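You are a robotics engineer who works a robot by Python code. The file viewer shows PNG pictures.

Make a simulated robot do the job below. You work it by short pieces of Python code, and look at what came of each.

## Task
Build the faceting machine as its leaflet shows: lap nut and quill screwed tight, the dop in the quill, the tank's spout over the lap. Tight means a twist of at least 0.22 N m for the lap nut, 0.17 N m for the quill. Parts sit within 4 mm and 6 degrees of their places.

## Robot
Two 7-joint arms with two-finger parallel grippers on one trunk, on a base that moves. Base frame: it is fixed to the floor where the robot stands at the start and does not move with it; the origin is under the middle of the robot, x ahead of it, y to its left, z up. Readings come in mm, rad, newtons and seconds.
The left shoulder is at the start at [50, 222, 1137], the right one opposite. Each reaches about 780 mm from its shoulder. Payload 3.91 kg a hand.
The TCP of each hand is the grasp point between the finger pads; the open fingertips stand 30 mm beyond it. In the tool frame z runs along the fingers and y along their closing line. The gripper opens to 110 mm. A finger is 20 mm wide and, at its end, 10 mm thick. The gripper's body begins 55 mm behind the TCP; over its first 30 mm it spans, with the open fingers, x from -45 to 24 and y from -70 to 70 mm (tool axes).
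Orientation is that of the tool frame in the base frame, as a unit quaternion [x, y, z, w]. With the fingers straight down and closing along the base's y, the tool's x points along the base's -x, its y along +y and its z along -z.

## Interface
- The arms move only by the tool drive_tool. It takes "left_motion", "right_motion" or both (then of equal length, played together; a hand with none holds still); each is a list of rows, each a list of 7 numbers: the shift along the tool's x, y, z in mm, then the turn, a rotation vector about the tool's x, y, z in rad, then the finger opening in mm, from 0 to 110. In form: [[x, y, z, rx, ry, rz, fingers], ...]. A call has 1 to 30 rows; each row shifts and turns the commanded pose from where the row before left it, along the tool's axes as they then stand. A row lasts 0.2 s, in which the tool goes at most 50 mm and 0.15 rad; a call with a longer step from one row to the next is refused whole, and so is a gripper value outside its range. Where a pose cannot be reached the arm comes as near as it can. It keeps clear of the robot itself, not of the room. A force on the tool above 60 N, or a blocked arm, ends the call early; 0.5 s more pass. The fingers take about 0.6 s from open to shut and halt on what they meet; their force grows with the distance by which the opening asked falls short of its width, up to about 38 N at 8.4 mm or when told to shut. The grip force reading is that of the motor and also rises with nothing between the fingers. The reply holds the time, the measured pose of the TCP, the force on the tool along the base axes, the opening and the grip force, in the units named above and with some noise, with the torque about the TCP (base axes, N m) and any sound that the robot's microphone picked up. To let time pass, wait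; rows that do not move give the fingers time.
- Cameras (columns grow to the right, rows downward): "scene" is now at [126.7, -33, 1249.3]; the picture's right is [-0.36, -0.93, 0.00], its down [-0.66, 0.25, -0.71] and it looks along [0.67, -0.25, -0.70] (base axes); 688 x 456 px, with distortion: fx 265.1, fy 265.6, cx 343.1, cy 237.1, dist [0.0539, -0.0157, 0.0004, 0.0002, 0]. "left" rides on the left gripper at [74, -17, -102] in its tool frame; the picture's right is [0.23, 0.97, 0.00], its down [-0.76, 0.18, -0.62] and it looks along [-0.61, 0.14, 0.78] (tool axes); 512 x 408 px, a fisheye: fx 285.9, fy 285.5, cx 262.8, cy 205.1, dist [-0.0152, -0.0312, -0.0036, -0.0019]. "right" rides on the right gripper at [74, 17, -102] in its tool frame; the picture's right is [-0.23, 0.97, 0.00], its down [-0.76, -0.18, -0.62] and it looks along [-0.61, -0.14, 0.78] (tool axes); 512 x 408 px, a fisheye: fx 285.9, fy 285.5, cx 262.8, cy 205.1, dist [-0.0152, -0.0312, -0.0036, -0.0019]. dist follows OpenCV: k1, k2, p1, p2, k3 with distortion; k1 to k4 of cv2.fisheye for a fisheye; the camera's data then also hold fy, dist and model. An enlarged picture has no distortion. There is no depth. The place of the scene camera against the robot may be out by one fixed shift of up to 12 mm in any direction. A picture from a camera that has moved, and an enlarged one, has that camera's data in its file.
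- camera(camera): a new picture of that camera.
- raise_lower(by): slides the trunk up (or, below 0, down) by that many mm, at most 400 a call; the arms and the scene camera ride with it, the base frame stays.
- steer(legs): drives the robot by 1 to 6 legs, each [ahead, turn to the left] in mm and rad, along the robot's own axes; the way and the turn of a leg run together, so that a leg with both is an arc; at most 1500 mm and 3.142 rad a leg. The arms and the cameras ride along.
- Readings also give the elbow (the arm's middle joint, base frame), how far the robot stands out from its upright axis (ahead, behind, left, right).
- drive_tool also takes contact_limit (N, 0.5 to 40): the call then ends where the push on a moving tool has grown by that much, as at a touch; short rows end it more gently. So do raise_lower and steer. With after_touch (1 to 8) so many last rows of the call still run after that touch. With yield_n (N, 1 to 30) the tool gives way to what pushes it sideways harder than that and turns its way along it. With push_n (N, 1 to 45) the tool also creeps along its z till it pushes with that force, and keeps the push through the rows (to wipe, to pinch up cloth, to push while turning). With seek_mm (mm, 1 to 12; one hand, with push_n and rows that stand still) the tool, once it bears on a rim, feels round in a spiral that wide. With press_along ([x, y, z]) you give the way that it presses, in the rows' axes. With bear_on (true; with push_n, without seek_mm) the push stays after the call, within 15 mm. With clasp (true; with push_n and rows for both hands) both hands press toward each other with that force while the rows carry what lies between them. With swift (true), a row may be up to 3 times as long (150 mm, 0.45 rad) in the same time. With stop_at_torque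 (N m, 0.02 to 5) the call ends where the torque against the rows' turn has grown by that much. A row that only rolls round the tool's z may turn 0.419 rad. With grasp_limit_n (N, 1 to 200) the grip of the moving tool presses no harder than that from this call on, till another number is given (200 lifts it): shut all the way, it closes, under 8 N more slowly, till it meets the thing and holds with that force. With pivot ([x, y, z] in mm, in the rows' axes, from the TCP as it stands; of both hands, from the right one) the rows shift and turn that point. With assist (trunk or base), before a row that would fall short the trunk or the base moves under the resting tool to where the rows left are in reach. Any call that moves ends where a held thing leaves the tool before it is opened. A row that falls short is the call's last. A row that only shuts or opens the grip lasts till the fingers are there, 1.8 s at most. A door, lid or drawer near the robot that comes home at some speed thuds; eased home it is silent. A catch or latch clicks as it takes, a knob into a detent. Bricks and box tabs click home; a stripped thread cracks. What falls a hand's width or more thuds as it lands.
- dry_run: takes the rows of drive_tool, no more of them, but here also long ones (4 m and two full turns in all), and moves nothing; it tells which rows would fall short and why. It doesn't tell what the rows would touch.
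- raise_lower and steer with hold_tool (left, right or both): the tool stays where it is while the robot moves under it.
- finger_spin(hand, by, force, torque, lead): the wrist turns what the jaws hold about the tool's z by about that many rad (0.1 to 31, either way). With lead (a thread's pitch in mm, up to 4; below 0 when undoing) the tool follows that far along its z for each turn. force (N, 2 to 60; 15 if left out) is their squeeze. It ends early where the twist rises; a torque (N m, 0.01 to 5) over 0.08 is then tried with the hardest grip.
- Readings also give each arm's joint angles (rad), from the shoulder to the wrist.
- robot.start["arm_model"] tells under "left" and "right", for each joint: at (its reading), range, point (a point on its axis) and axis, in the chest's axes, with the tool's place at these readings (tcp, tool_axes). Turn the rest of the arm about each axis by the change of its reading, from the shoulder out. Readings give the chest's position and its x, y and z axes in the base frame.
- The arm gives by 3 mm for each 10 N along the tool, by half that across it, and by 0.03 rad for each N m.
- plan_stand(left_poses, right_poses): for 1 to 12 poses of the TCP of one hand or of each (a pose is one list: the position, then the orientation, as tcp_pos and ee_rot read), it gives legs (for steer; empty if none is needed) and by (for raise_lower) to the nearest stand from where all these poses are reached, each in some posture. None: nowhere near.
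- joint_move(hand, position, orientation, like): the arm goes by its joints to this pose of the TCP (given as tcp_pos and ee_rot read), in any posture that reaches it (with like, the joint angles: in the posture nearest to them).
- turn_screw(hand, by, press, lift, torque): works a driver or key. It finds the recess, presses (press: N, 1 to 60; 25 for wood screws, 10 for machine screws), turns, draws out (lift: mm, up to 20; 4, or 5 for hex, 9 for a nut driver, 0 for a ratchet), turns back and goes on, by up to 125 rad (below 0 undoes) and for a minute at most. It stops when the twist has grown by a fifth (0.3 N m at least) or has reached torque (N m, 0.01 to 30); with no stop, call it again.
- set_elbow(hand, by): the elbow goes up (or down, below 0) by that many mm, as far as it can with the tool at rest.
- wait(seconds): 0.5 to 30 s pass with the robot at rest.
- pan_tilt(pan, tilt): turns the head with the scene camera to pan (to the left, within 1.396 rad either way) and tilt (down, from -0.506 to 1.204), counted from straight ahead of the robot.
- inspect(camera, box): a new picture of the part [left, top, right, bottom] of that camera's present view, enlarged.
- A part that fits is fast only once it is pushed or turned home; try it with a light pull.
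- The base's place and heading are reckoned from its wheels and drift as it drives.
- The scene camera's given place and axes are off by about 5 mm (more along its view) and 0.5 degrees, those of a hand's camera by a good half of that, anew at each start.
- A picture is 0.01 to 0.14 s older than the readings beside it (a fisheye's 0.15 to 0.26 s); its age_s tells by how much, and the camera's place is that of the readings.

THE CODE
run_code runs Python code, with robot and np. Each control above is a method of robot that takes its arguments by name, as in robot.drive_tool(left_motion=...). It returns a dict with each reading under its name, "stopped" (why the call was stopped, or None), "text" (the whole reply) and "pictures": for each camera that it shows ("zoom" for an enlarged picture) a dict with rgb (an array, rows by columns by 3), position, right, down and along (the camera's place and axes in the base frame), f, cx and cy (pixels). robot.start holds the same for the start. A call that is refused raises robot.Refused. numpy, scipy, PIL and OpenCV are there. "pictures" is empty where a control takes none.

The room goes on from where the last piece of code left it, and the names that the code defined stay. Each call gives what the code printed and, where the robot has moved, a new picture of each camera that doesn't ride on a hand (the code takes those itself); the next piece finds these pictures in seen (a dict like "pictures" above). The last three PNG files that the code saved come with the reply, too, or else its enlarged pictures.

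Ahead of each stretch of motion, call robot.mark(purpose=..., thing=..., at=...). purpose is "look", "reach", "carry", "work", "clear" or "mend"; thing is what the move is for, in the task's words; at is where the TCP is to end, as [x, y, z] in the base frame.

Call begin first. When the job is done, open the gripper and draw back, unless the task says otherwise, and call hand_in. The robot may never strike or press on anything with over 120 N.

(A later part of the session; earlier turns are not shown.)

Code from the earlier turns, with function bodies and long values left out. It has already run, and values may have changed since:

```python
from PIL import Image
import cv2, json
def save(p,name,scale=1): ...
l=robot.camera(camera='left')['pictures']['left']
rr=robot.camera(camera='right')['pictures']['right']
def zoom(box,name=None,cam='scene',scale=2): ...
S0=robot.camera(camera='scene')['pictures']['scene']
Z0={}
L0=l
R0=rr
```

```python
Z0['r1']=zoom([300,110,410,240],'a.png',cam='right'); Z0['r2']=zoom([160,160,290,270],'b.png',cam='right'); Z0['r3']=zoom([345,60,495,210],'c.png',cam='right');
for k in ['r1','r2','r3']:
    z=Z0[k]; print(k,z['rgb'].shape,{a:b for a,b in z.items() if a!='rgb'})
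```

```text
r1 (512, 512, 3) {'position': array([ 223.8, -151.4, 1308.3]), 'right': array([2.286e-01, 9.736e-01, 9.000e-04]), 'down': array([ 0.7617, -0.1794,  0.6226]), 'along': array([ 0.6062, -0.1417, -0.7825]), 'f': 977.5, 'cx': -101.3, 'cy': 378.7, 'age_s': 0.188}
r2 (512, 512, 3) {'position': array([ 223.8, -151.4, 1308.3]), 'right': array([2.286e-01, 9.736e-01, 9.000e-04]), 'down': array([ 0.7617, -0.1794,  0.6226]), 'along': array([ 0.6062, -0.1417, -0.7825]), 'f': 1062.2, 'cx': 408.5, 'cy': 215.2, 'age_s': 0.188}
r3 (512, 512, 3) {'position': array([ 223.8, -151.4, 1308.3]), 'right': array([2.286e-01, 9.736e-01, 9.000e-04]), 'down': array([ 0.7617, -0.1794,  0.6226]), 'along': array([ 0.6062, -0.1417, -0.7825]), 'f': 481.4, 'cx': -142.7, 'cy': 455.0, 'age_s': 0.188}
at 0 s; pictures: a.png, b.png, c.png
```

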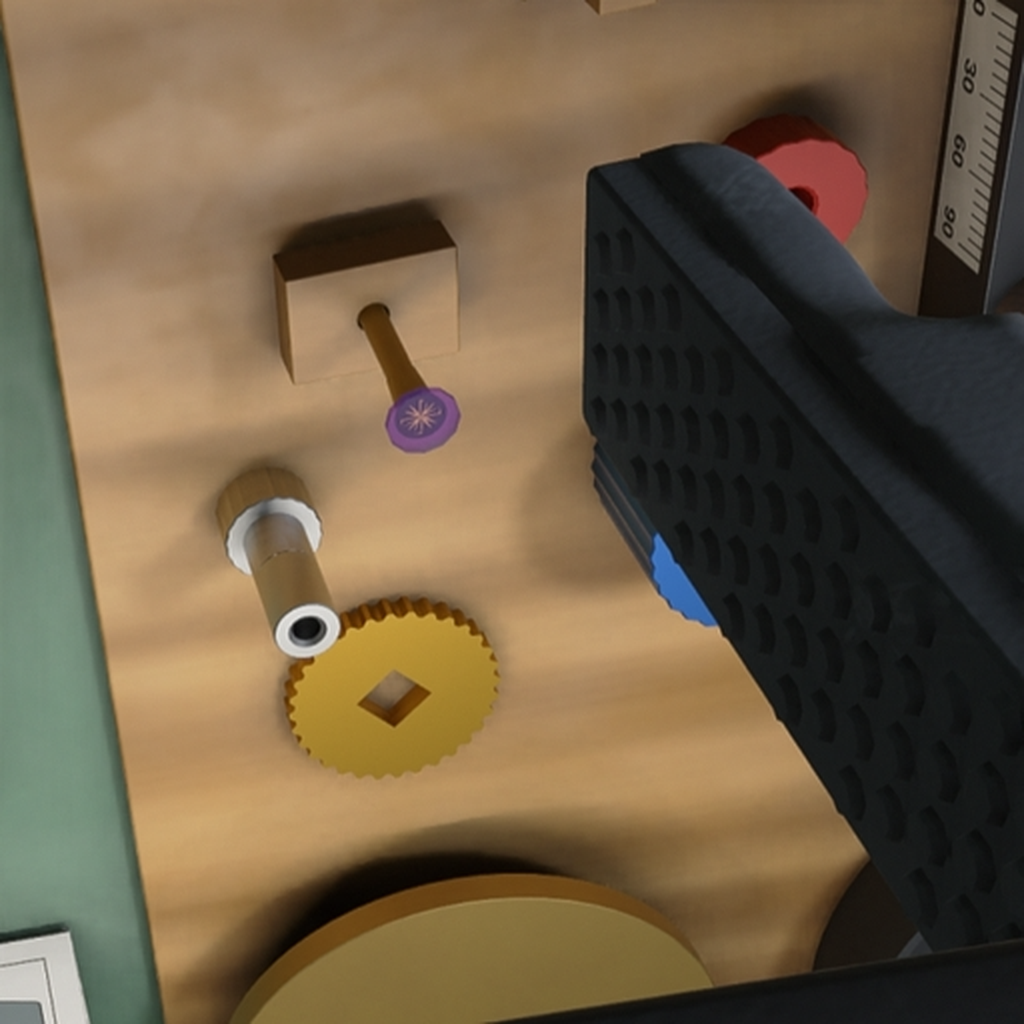

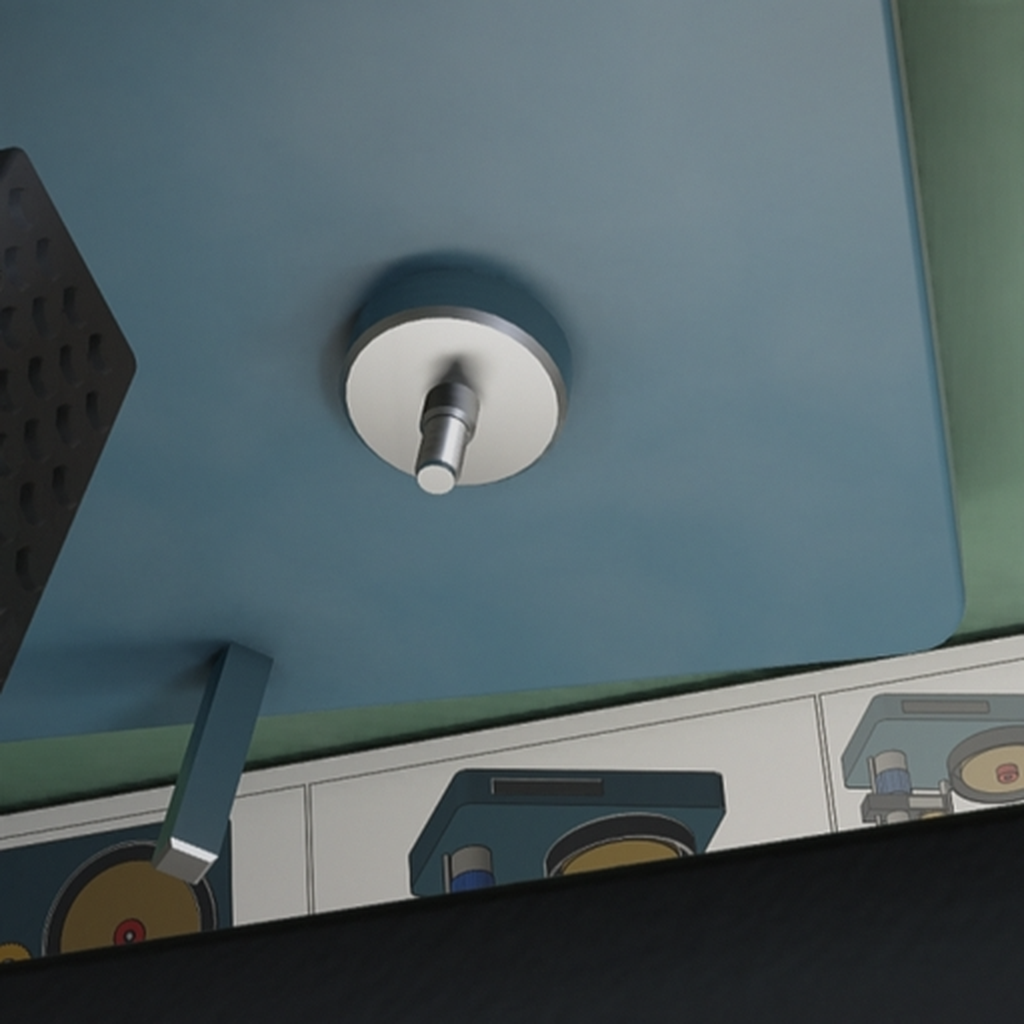

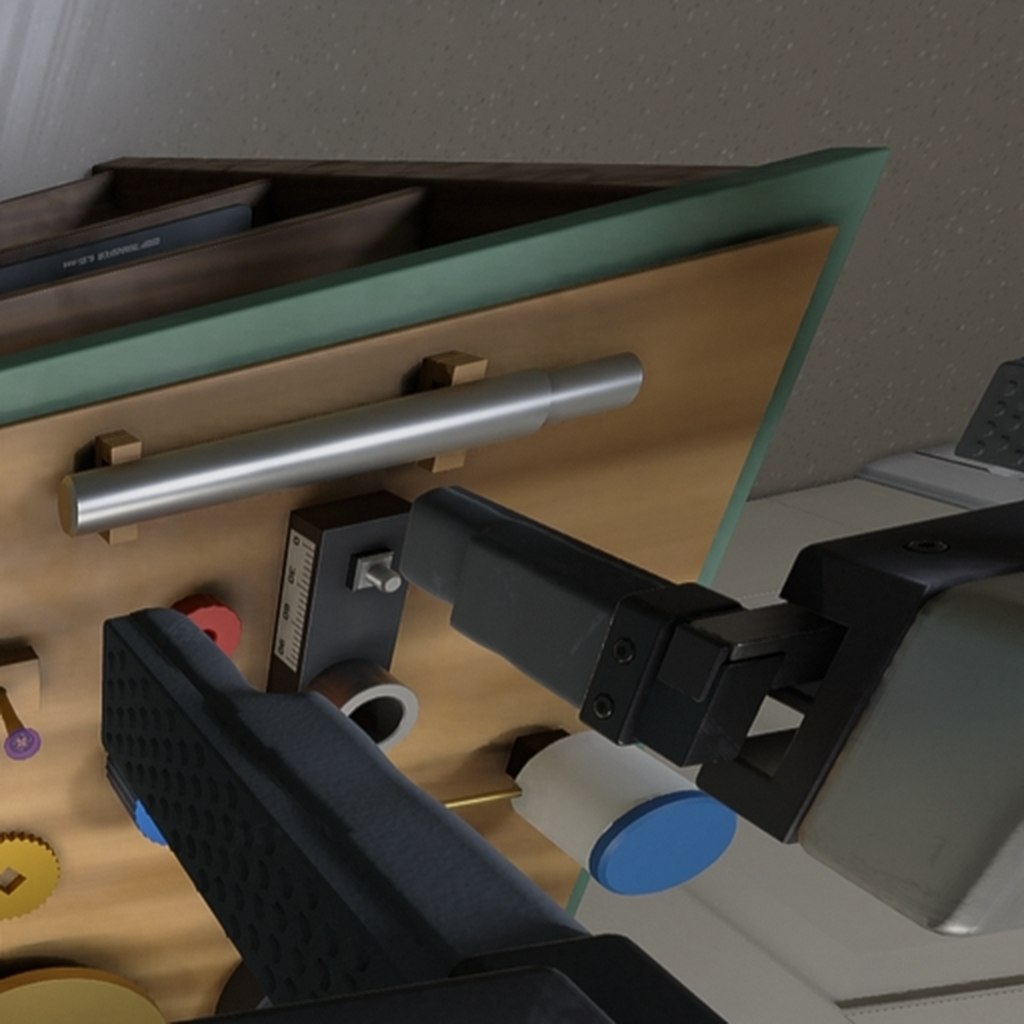

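```python
Z0['l1']=zoom([125,140,245,240],'a.png',cam='left'); Z0['l2']=zoom([195,125,315,235],'b.png',cam='left'); Z0['l3']=zoom([160,70,360,200],'c.png',cam='left');
for k in ['l1','l2','l3']:
    z=Z0[k]; print(k,z['rgb'].shape,{a:b for a,b in z.items() if a!='rgb'})
```

```text
l1 (512, 512, 3) {'position': array([ 262.3,   42.7, 1197. ]), 'right': array([-2.272e-01,  9.738e-01,  5.000e-04]), 'down': array([0.7617, 0.1774, 0.6232]), 'along': array([ 0.6069,  0.142 , -0.7821]), 'f': 1077.0, 'cx': 579.2, 'cy': 320.7, 'age_s': 0.255}
l2 (512, 512, 3) {'position': array([ 262.3,   42.7, 1197. ]), 'right': array([-2.272e-01,  9.738e-01,  5.000e-04]), 'down': array([0.7617, 0.1774, 0.6232]), 'along': array([ 0.6069,  0.142 , -0.7821]), 'f': 1165.4, 'cx': 290.0, 'cy': 365.0, 'age_s': 0.255}
l3 (512, 512, 3) {'position': array([ 262.3,   42.7, 1197. ]), 'right': array([-2.272e-01,  9.738e-01,  5.000e-04]), 'down': array([0.7617, 0.1774, 0.6232]), 'along': array([ 0.6069,  0.142 , -0.7821]), 'f': 637.4, 'cx': 263.8, 'cy': 435.3, 'age_s': 0.255}
at 0 s; pictures: a.png, b.png, c.png
```

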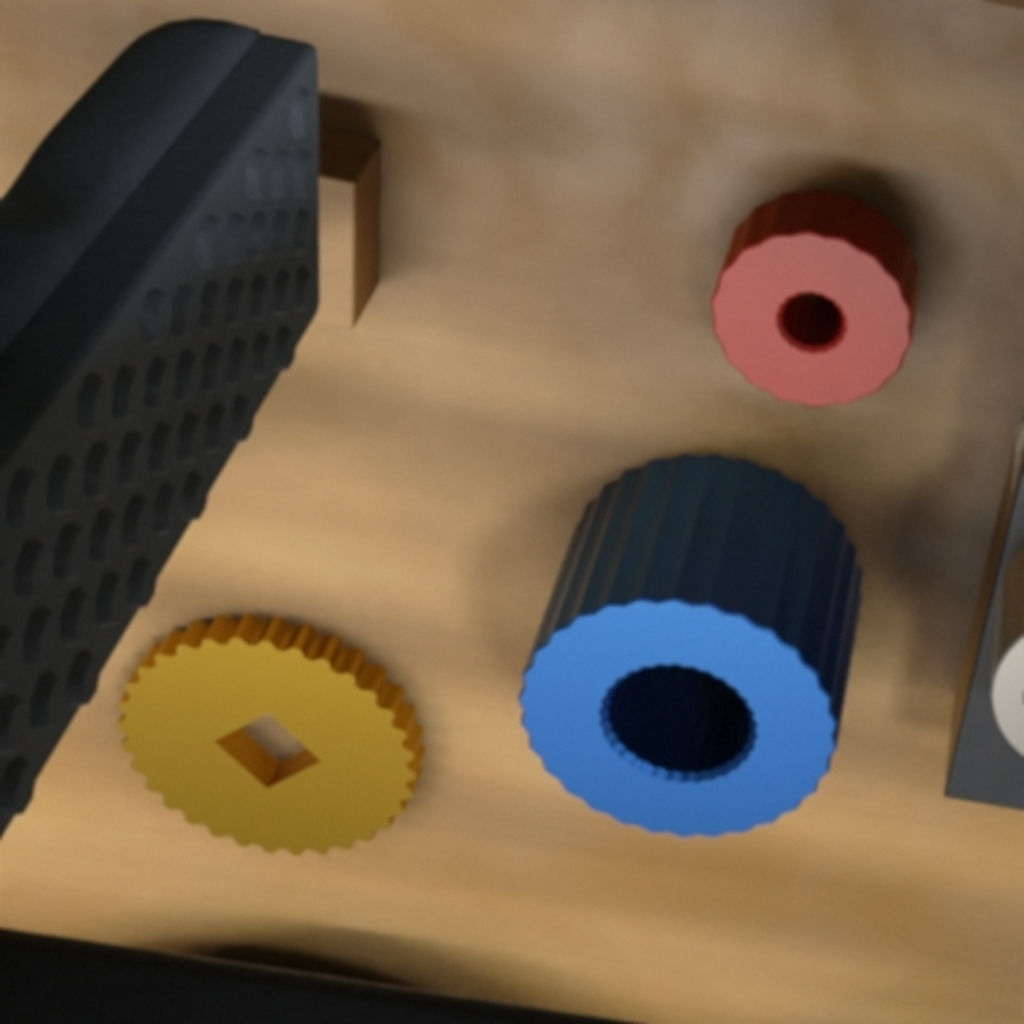

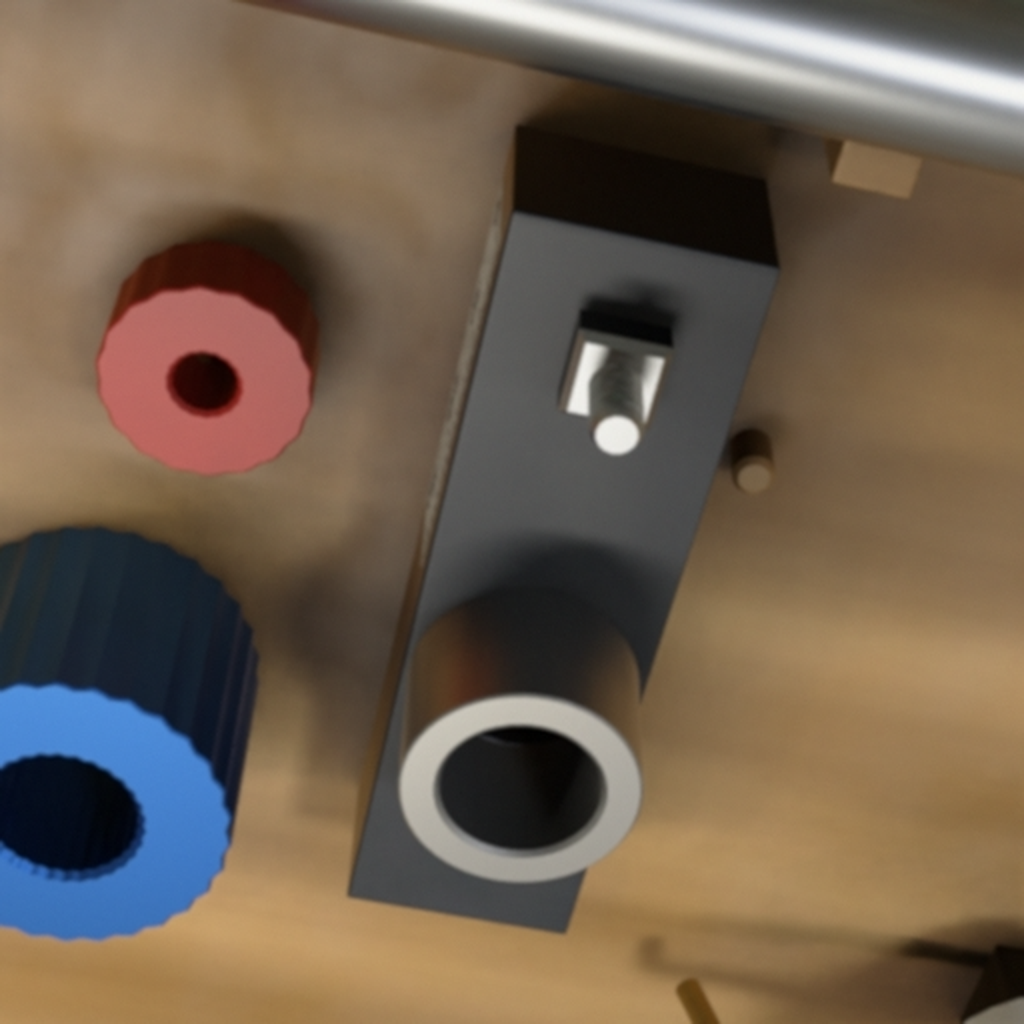

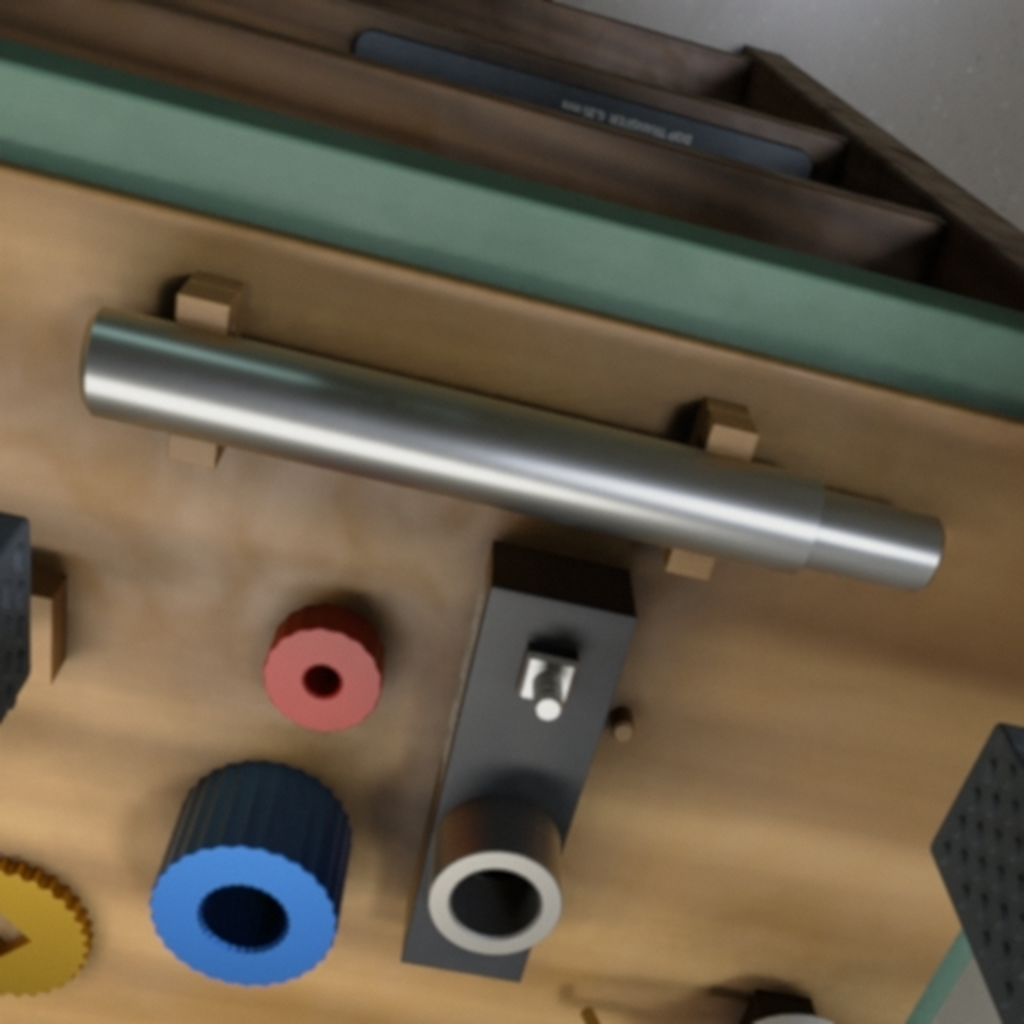

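```python
from scipy.spatial.transform import Rotation as Rot
from scipy.optimize import least_squares
np.set_printoptions(precision=2,suppress=True,linewidth=160)
def camR(p):
    M=np.array([p['right'],p['down'],p['along']]).T
    u,s,vt=np.linalg.svd(M); return u@vt
def norm_uv(p,uv,s=2):
    uv=(np.array(uv,float).reshape(-1,2)+0.5)/s-0.5
    if 'dist' in p:
        K=np.array([[p['f'],0,p['cx']],[0,p['fy'],p['cy']],[0,0,1]])
        if p['model']=='fisheye': n=cv2.fisheye.undistortPoints(uv.reshape(-1,1,2),K,np.array(p['dist'])).reshape(-1,2)
        else: n=cv2.undistortPoints(uv.reshape(-1,1,2),K,np.array(p['dist'])).reshape(-1,2)
    else: n=(uv-[p['cx'],p['cy']])/p['f']
    return n
def ray(p,uv,s=2):
    n=norm_uv(p,uv,s)[0]
    d=camR(p)@np.array([n[0],n[1],1]); return np.array(p['position'],float),d/np.linalg.norm(d)
def tri(obs):
    A=np.zeros((3,3));b=np.zeros(3);rs=[]
    for p,uv in obs:
        o,d=ray(p,uv);M=np.eye(3)-np.outer(d,d);A+=M;b+=M@o;rs.append((o,M))
    x=np.linalg.solve(A,b); return x,np.array([np.linalg.norm(M@(x-o)) for o,M in rs])
def onz(p,uv,z,s=2):
    o,d=ray(p,uv,s); return o+d*(z-o[2])/d[2]
def proj(p,X,s=2):
    X=np.array(X,float).reshape(-1,3)
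    c=(X-np.array(p['position']))@camR(p)
    if 'dist' in p:
        K=np.array([[p['f'],0,p['cx']],[0,p['fy'],p['cy']],[0,0,1]])
        if p['model']=='fisheye': uv=cv2.fisheye.projectPoints(c.reshape(-1,1,3),np.zeros(3),np.zeros(3),K,np.array(p['dist']))[0].reshape(-1,2)
        else: uv=cv2.projectPoints(c,np.zeros(3),np.zeros(3),K,np.array(p['dist']))[0].reshape(-1,2)
    else: uv=c[:,:2]/c[:,2:]*p['f']+[p['cx'],p['cy']]
    return (uv+0.5)*s-0.5
Z=Z0
OBS={
'nut':[(Z['b'],(436,814)),(Z['l1'],(811,321))],
'gearA':[(Z['b'],(693,418)),(Z['r1'],(395,726)),(Z['l1'],(268,787))],
'gearB':[(Z['b'],(728,431)),(Z['r1'],(358,704)),(Z['l1'],(215,741))],
'gearC':[(Z['b'],(701,459)),(Z['r1'],(394,669)),(Z['l1'],(267,714))],
'gearD':[(Z['b'],(666,445)),(Z['r1'],(431,692)),(Z['l1'],(320,761))],
'quill':[(Z['b'],(828,426)),(Z['r1'],(307,630))],
'blkA':[(Z['b'],(713,683)),(Z['r1'],(459,349)),(Z['l1'],(353,326))],
'blkB':[(Z['b'],(736,757)),(Z['r1'],(457,246)),(Z['l1'],(356,182))],
'blkC':[(Z['b'],(882,714)),(Z['r1'],(285,281))],
'blkBb':[(Z['b'],(742,793)),(Z['r1'],(439,220)),(Z['l1'],(381,139))],
'stud':[(Z['c'],(573,366)),(Z['r3'],(392,582)),(Z['l2'],(617,435))],
'headA':[(Z['c'],(701,466)),(Z['r3'],(321,531)),(Z['l2'],(513,210))],
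'headAb':[(Z['c'],(741,534)),(Z['r3'],(291,511)),(Z['l2'],(517,125))],
'headB':[(Z['c'],(513,521)),(Z['l2'],(779,267))],
'headC':[(Z['c'],(675,60)),(Z['l2'],(348,896))],
'headD':[(Z['c'],(518,98)),(Z['l2'],(566,934))],
'sleeve':[(Z['c'],(560,151)),(Z['l2'],(520,789))],
'spindle':[(Z['e'],(610,516)),(Z['r2'],(436,479))],
'postL':[(Z['e'],(710,400)),(Z['r2'],(273,660))],
'postR':[(Z['e'],(767,413)),(Z['r2'],(231,641))],
'posttop':[(Z['e'],(814,88)),(Z['r2'],(184,866))],
'tank':[(Z['a'],(314,499)),(Z['r3'],(670,845))],
}
for k,o in OBS.items(): print(k,*tri(o), tri(o[1:]) if len(o)==3 else '')
```

```text
nut [481.05  25.3  836.24] [0.26 0.26] 
gearA [588.75 -67.9  870.15] [7.78 4.23 4.27] (array([585.92, -64.8 , 877.26]), array([0.89, 0.89]))
gearB [578.31 -77.43 870.35] [7.24 4.02 4.01] (array([575.4 , -74.52, 877.62]), array([0.82, 0.82]))
gearC [568.51 -66.99 870.32] [7.09 3.89 4.08] (array([565.54, -64.34, 877.84]), array([0.94, 0.94]))
gearD [579.16 -57.51 870.02] [7.63 4.12 4.28] (array([576.33, -54.62, 877.21]), array([0.97, 0.97]))
quill [506.61 -97.47 923.51] [5.38 5.38] 
blkA [470.66 -49.24 876.72] [7.07 4.19 3.86] (array([469.02, -46.37, 883.7 ]), array([1.12, 1.12]))
blkB [443.87 -49.08 876.17] [7.06 4.33 3.61] (array([442.63, -46.1 , 882.96]), array([0.99, 0.99]))
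blkC [436.17 -89.24 884.79] [4.78 4.78] 
blkBb [443.93 -49.12 860.91] [6.58 4.13 3.31] (array([442.65, -46.39, 867.81]), array([0.87, 0.87]))
stud [425.66  84.65 912.15] [7.34 3.99 4.34] (array([424.14,  85.86, 918.89]), array([1.58, 1.58]))
headA [407.42  65.61 888.15] [6.75 4.01 3.65] (array([406.12,  66.84, 895.15]), array([1.3, 1.3]))
headAb [407.01  65.54 860.07] [7.27 4.46 3.66] (array([405.6 ,  66.75, 868.3 ]), array([1.15, 1.15]))
headB [429.53 113.14 851.73] [2.12 2.12] 
headC [595.72  71.28 836.24] [0.79 0.79] 
headD [604.1  119.52 828.27] [0.14 0.14] 
sleeve [533.65  94.56 868.05] [0.2 0.2] 
spindle [ 491.96 -303.5   949.16] [4.35 4.35] 
postL [ 575.31 -385.46  904.12] [4.43 4.43] 
postR [ 565.82 -393.11  904.79] [4.3 4.3] 
posttop [ 575.44 -393.72  972.21] [4.32 4.32] 
tank [549.47 195.85 958.71] [5.53 5.53]
at 0 s; pictures: none, as the robot has not moved
```

```python
st=robot.start
def T_of(r,h):
    return np.array(r[h+'_tcp_pos'],float),Rot.from_quat(r[h+'_ee_rot']).as_matrix()
def draw(p,pts=None,lines=None,name='a.png',s=2,col=(255,0,0)):
    im=cv2.resize(np.ascontiguousarray(p['rgb']).astype(np.uint8),None,fx=s,fy=s,interpolation=cv2.INTER_CUBIC)
    if pts is not None:
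        for u in proj(p,pts,s):
            if np.all(np.abs(u)<1e4): cv2.drawMarker(im,(int(round(u[0])),int(round(u[1]))),col,cv2.MARKER_CROSS,9,1)
    for L in (lines or []):
        u=proj(p,L,s)
        if np.all(np.abs(u)<1e5): cv2.polylines(im,[np.round(u*16).astype(np.int32)],False,(0,255,0),1,cv2.LINE_AA,4)
    Image.fromarray(im).save(name)
def finger_lines(r,h):
    t,R=T_of(r,h); g=r[h+'_finger_gap']/2; out=[]
    for s in (1,-1):
        out.append(np.array([[10,s*g,-30],[10,s*g,30],[-10,s*g,30],[-10,s*g,-30]])@R.T+t)
        out.append(np.array([[10,s*g,30],[10,s*(g+10),30],[-10,s*(g+10),30],[-10,s*g,30]])@R.T+t)
    return out
Z0['f1']=zoom([40,140,280,300]);Z0['f2']=zoom([330,0,590,150])
FL=finger_lines(st,'left')+finger_lines(st,'right')
draw(Z0['f1'],lines=FL,name='a.png');draw(Z0['f2'],lines=FL,name='b.png');
Z0['f3']=zoom([110,80,480,270],cam='right');draw(Z0['f3'],lines=FL,name='c.png')
print(st['left_ee_rot'],st['right_ee_rot'])
print(robot.camera(camera='left').keys())
```

```text
[0.0, 1.0, 0.0, 0.0] [0.0, 1.0, 0.0, 0.0]
dict_keys(['stopped', 'text', 'taken', 'pictures'])
at 0 s; pictures: a.png, b.png, c.png
```

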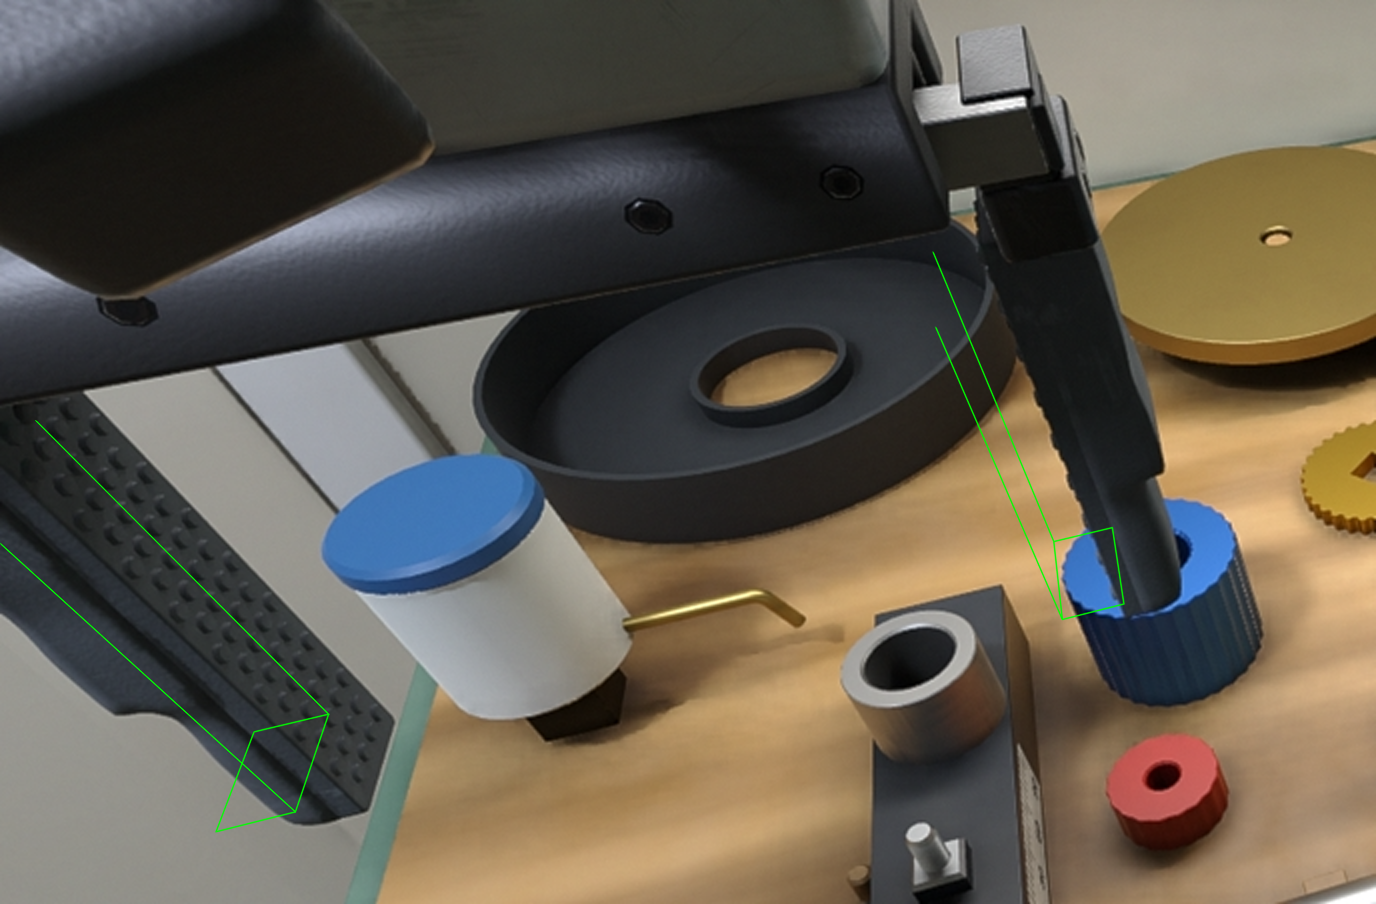

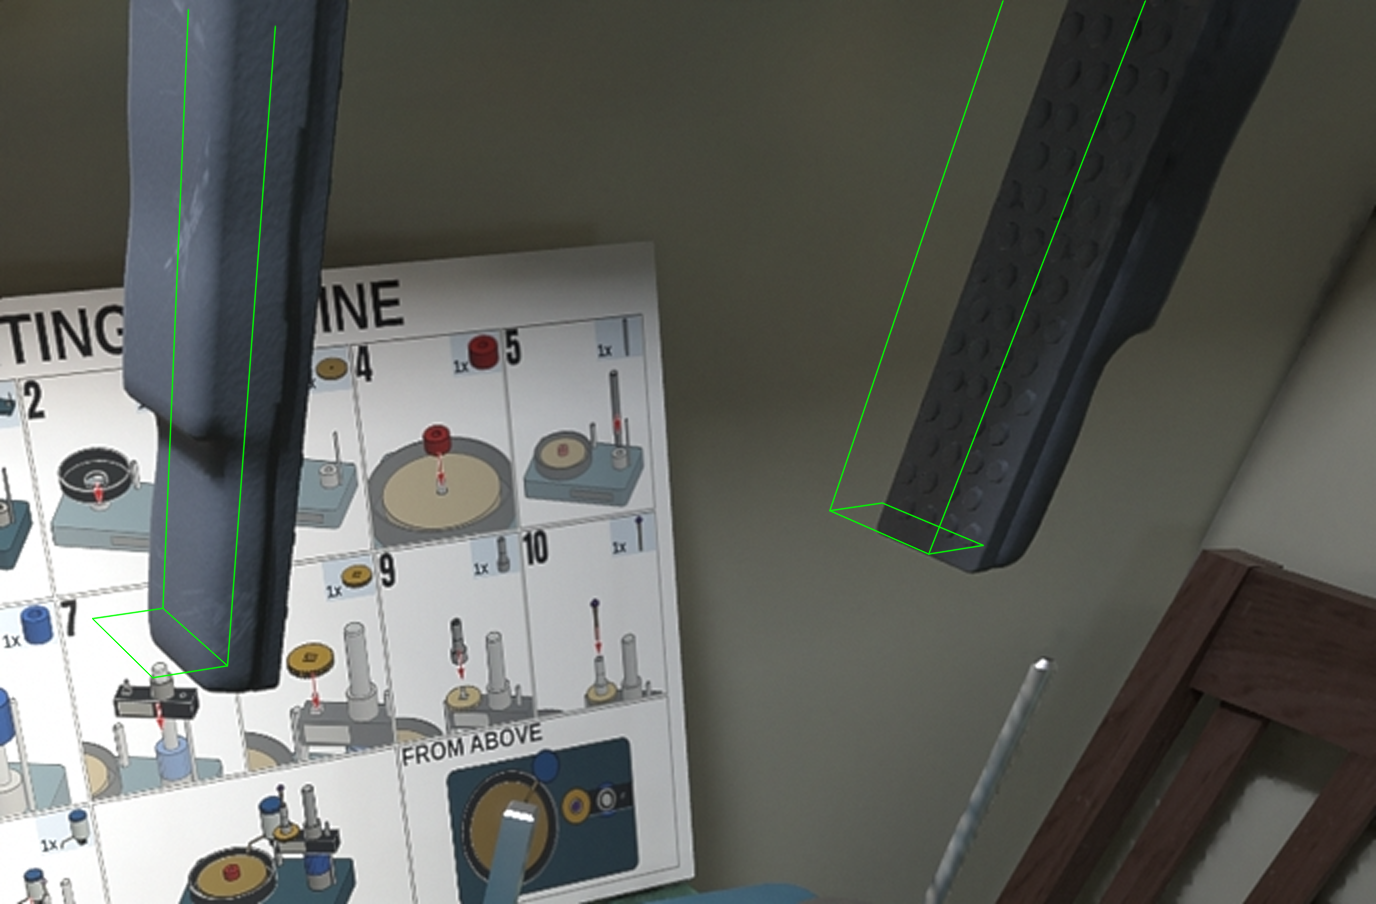

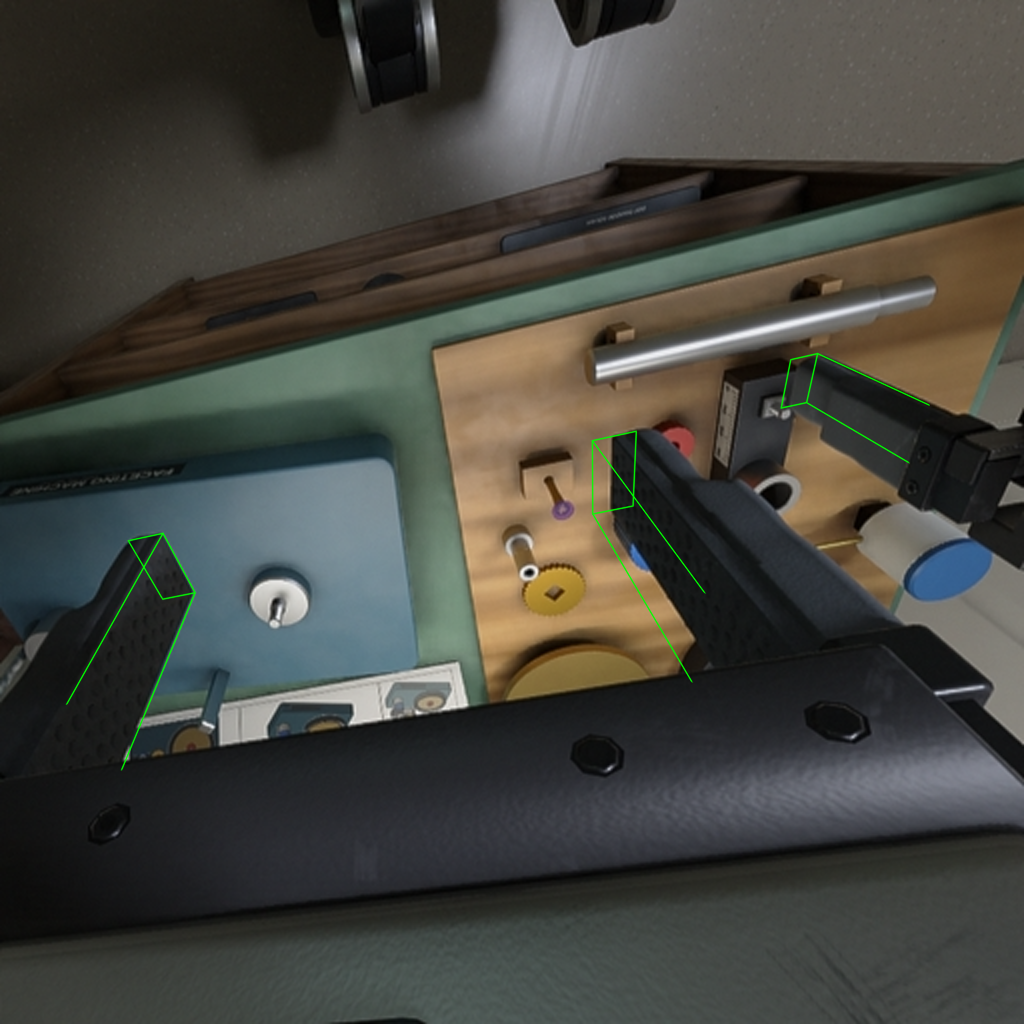

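```python
def gam(p,g=0.6):
    q=dict(p); q['rgb']=(255*(np.asarray(p['rgb'])/255.)**g).astype(np.uint8); return q
def side(ps,name,s=2):
    ims=[cv2.resize(np.asarray(p['rgb']).astype(np.uint8),None,fx=s,fy=s,interpolation=cv2.INTER_CUBIC) for p in ps]
    Image.fromarray(np.hstack(ims)).save(name)
Z0['rfa']=zoom([120,155,200,235],cam='right');Z0['rfb']=zoom([350,110,430,190],cam='right')
Z0['lfb']=zoom([335,160,415,240],cam='left')
save(gam(Z0['rfa']),'a.png',2);save(gam(Z0['rfb']),'b.png',2);save(gam(Z0['lfb']),'c.png',2)
```

```text
at 0 s; pictures: a.png, b.png, c.png
```

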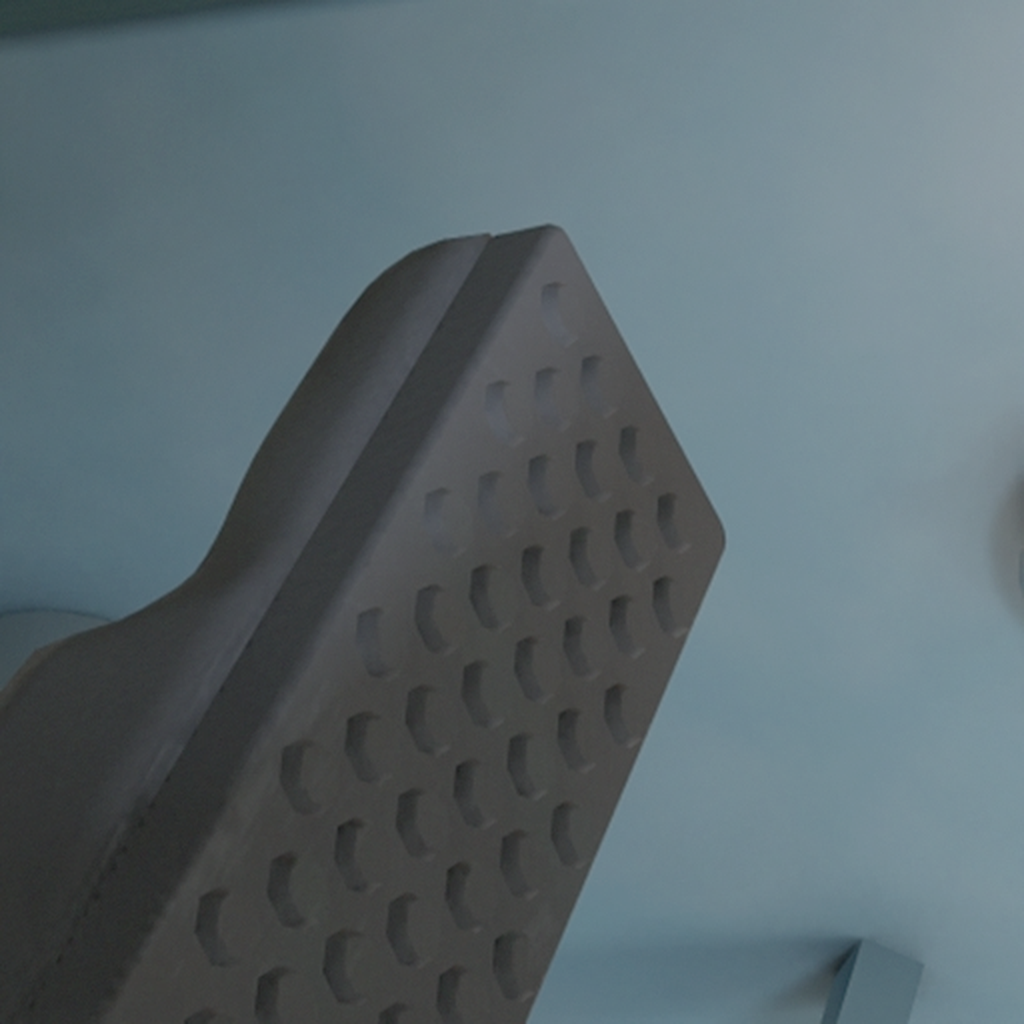

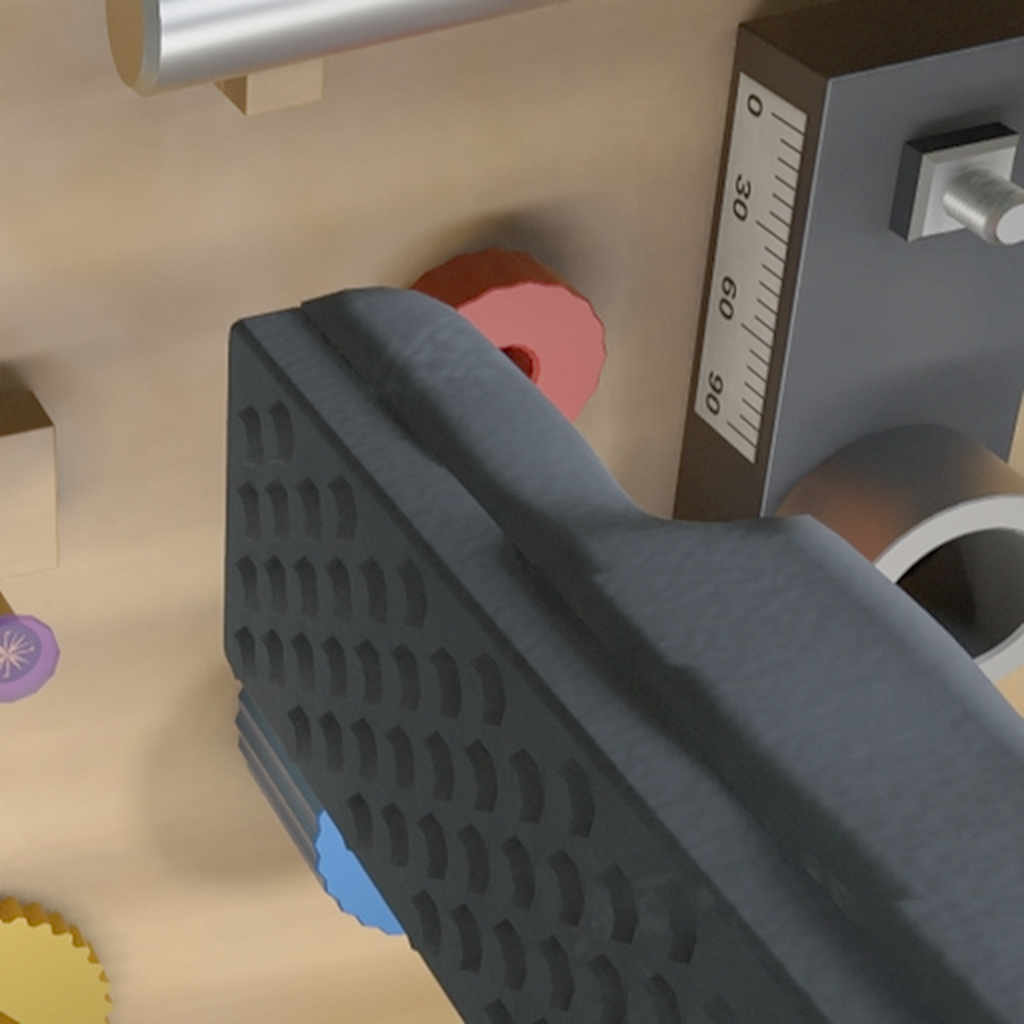

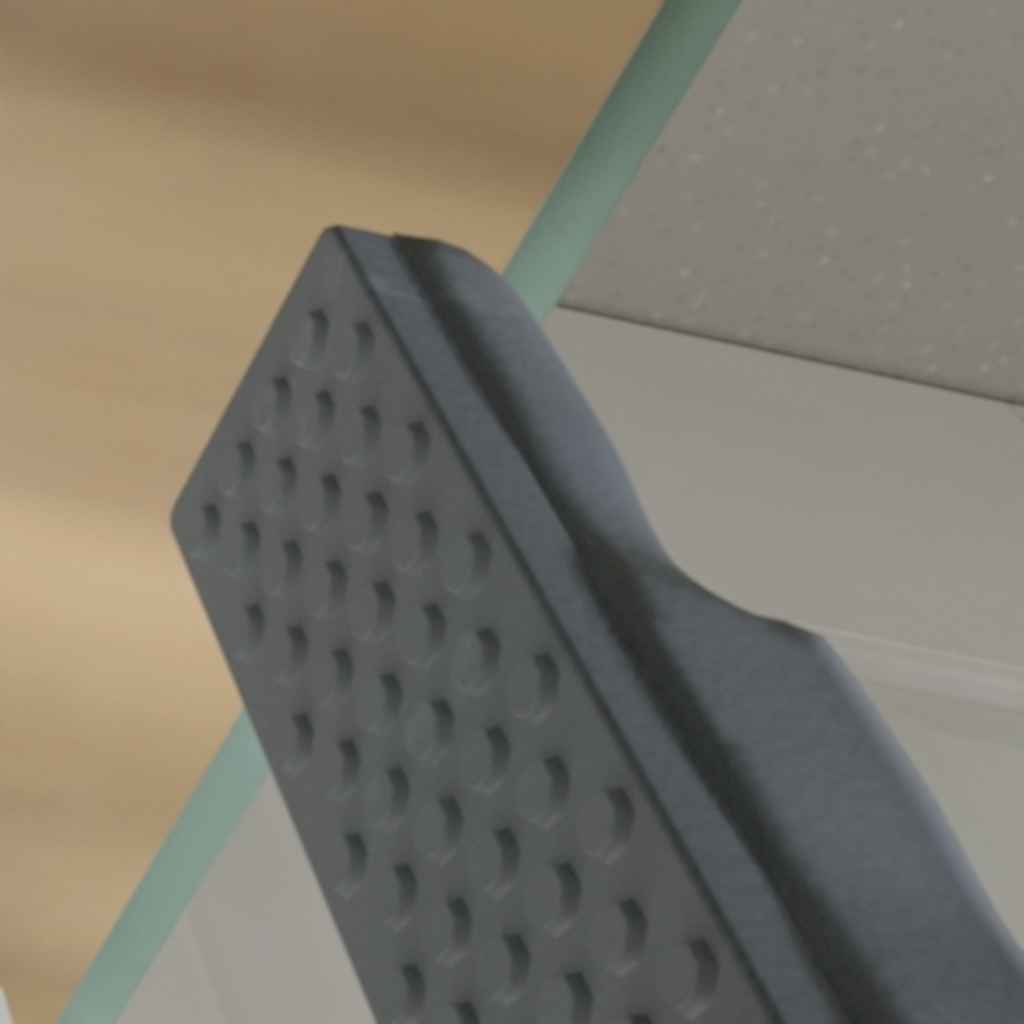

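```python
for k,z in Z0.items():
    z['cam']='right' if k[0]=='r' or k=='f3' else ('left' if k[0]=='l' else 'scene')
S0['cam']='scene';L0['cam']='left';R0['cam']='right'
CAL={c:np.zeros(6) for c in ('scene','left','right')}
def camR0(p):
    if '_R' not in p:
        M=np.array([p['right'],p['down'],p['along']]).T
        u,s,vt=np.linalg.svd(M); p['_R']=u@vt
    return p['_R']
def campose(p,cal=None):
    c=(cal or CAL)[p['cam']]; R=camR0(p)
    return np.array(p['position'],float)+R@c[:3], R@cv2.Rodrigues(np.array(c[3:],float))[0]
def ray(p,uv,s=2):
    n=norm_uv(p,uv,s)[0]; o,R=campose(p)
    d=R@np.array([n[0],n[1],1]); return o,d/np.linalg.norm(d)
def proj(p,X,s=2):
    X=np.array(X,float).reshape(-1,3); o,R=campose(p)
    c=(X-o)@R
    if 'dist' in p:
        K=np.array([[p['f'],0,p['cx']],[0,p['fy'],p['cy']],[0,0,1]])
        if p['model']=='fisheye': uv=cv2.fisheye.projectPoints(c.reshape(-1,1,3),np.zeros(3),np.zeros(3),K,np.array(p['dist']))[0].reshape(-1,2)
        else: uv=cv2.projectPoints(c,np.zeros(3),np.zeros(3),K,np.array(p['dist']))[0].reshape(-1,2)
    else: uv=c[:,:2]/c[:,2:]*p['f']+[p['cx'],p['cy']]
    return (uv+0.5)*s-0.5
def zoom(box,name=None,cam='scene',scale=2):
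    z=robot.inspect(camera=cam,box=[float(b) for b in box])['pictures']['zoom']; z=dict(z); z['cam']=cam
    if name: save(z,name,scale)
    return z
def pic(cam,name=None):
    z=dict(robot.camera(camera=cam)['pictures'][cam]); z['cam']=cam
    if name: save(z,name,2)
    return z
# tool-frame observations: (pic,uv,hand,kind,sx,sy)
TOBS=[(Z['rfa'],(559,221),'right','pad',1,-1),(Z['rfa'],(728,537),'right','pad',-1,-1),(Z['rfb'],(231,321),'right','pad',1,1),(Z['rfb'],(224,660),'right','pad',-1,1),
(Z['f2'],(973,573),'right','pad',1,-1),(Z['f2'],(877,530),'right','pad',-1,-1),(Z['f2'],(279,688),'right','pad',1,1),
(Z['lfb'],(328,222),'left','pad',1,1),(Z['lfb'],(168,519),'left','pad',-1,1),(Z['l1'],(316,43),'left','pad',1,-1),(Z['l1'],(320,312),'left','pad',-1,-1),
(Z['a'],(235,896),'left','pad',1,1),(Z['a'],(271,773),'left','pad',-1,1),(Z['a'],(1243,635),'left','pad',1,-1),
(Z['r3'],(954,457),'left','pad',-1,1),(Z['r3'],(1000,362),'left','pad',1,1),
(Z['f1'],(648,216),'left','s1',1,-1),(Z['f1'],(841,182),'left','s2',1,-1),
(L0,(175,521),'left','s2',1,-1),(L0,(344,558),'left','s1',1,-1),(L0,(758,606),'left','s1',1,1),(L0,(868,606),'left','s2',1,1),
(R0,(173,599),'right','s2',1,-1),(Z['f3'],(109,823),'right','s1',1,-1),(Z['f3'],(597,755),'right','s1',1,1),(Z['f3'],(837,722),'right','s2',1,1)]
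def bearing(p,uv):
    n=norm_uv(p,uv)[0]; d=np.array([n[0],n[1],1]); return d/np.linalg.norm(d)
names=list(OBS)
X0=np.array([tri(OBS[k])[0] for k in names])
OB=[(i,p,bearing(p,uv)) for i,k in enumerate(names) for p,uv in OBS[k]]
TB=[(p,bearing(p,uv),h,kind,sx,sy) for p,uv,h,kind,sx,sy in TOBS]
def resid(x):
    cal={'scene':x[0:6],'left':x[6:12],'right':x[12:18]}
    w,g,zt,xs,y1,y2,zs=x[18:25]; dT={'left':x[25:28],'right':x[28:31]}
    X=x[31:].reshape(-1,3); r=[]
    for i,p,b in OB:
        o,R=campose(p,cal); d=R.T@(X[i]-o); r+=list((d/np.linalg.norm(d)-b)/0.0007)
    for p,b,h,kind,sx,sy in TB:
        t,Rt=T_of(st,h)
        q={'pad':[sx*w,sy*g,zt],'s1':[xs,sy*y1,zs],'s2':[xs,sy*y2,zs]}[kind]
        o,R=campose(p,cal); d=R.T@(t+dT[h]+Rt@q-o); r+=list((d/np.linalg.norm(d)-b)/0.002)
    r+=list(x[0:3]/8)+list(x[3:6]/0.007)+list(x[6:9]/[2,2,3])+list(x[9:12]/0.004)+list(x[12:15]/[2,2,3])+list(x[15:18]/0.004)
    r+=[(w-10)/0.5,(g-55.3)/0.5,(zt-30)/0.3]+list(x[25:31]/0.4)
    return np.array(r)
x0=np.r_[np.zeros(18),10,55,30,24,25,55,-60,np.zeros(6),X0.ravel()]
sol=least_squares(resid,x0,x_scale='jac'); x=sol.x
sd=np.sqrt(np.diag(np.linalg.inv(sol.jac.T@sol.jac)))
print(sol.cost,len(sol.fun))
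for i,c in enumerate(('scene','left','right')):
    CAL[c]=x[6*i:6*i+6].copy(); print(c,x[6*i:6*i+3],np.degrees(x[6*i+3:6*i+6]),sd[6*i:6*i+3],np.degrees(sd[6*i+3:6*i+6]))
print(x[18:31],sd[18:31])
for i,k in enumerate(names): print(k,*tri(OBS[k]),sd[31+3*i:34+3*i])
```

```text
24.088158327601306 267
scene [-7.95 -0.59 -4.07] [ 0.13 -0.02 -0.03] [0.6  0.73 0.68] [0.15 0.09 0.07]
left [ 0.21 -3.61  2.26] [ 0.09  0.23 -0.01] [0.44 0.48 0.6 ] [0.14 0.1  0.08]
right [-2.22  0.15  3.63] [ 0.2   0.13 -0.04] [0.43 0.57 0.67] [0.13 0.08 0.06]
[  9.79  55.91  29.91  23.67  25.17  45.91 -64.51   0.36  -0.14  -0.03  -0.29   0.22   0.19] [0.12 0.2  0.3  0.46 0.2  0.35 0.51 0.36 0.38 0.35 0.35 0.37 0.34]
nut [453.28  28.58 874.08] [0.16 0.16] [1.58 0.57 2.29]
gearA [590.5  -65.16 867.08] [0.42 0.21 0.22] [1.88 0.6  2.05]
gearB [579.87 -74.73 867.45] [0.22 0.12 0.17] [1.8 0.6 2. ]
gearC [570.02 -64.26 867.42] [0.54 0.19 0.37] [1.74 0.58 1.98]
gearD [580.85 -54.74 866.95] [0.23 0.11 0.17] [1.82 0.59 2.02]
quill [515.19 -94.46 915.95] [0.14 0.14] [1.55 0.54 1.78]
blkA [471.59 -46.55 874.29] [0.12 0.05 0.08] [1.21 0.5  1.67]
blkB [444.68 -46.42 873.87] [0.3  0.2  0.25] [1.1  0.48 1.61]
blkC [443.87 -86.16 875.37] [0.15 0.15] [1.27 0.52 1.85]
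blkBb [444.63 -46.43 858.71] [0.23 0.23 0.38] [1.14 0.49 1.71]
stud [426.34  87.79 909.71] [0.19 0.53 0.39] [1.09 0.71 1.62]
headA [407.68  68.48 886.34] [0.46 0.37 0.09] [1.02 0.64 1.67]
headAb [407.19  68.41 858.32] [0.15 0.17 0.02] [1.08 0.67 1.87]
headB [406.54 107.43 888.52] [0.02 0.02] [1.31 0.85 2.2 ]
headC [542.5   67.86 887.63] [0.06 0.06] [2.98 0.84 3.11]
headD [542.98 107.74 887.29] [0.18 0.18] [3.42 1.21 3.52]
sleeve [487.91  87.7  916.2 ] [0.18 0.18] [2.25 0.86 2.57]
spindle [ 494.13 -301.09  949.02] [0.01 0.01] [1.71 1.28 1.94]
postL [ 573.78 -380.17  907.43] [0.08 0.08] [2.84 2.19 2.9 ]
postR [ 564.06 -387.55  908.41] [0.05 0.05] [2.76 2.24 2.88]
posttop [ 571.97 -386.95  976.57] [0.09 0.09] [2.86 2.26 2.48]
tank [560.18 207.2  950.44] [0.06 0.06] [2.07 1.61 1.95]
at 0 s; pictures: none, as the robot has not moved
```

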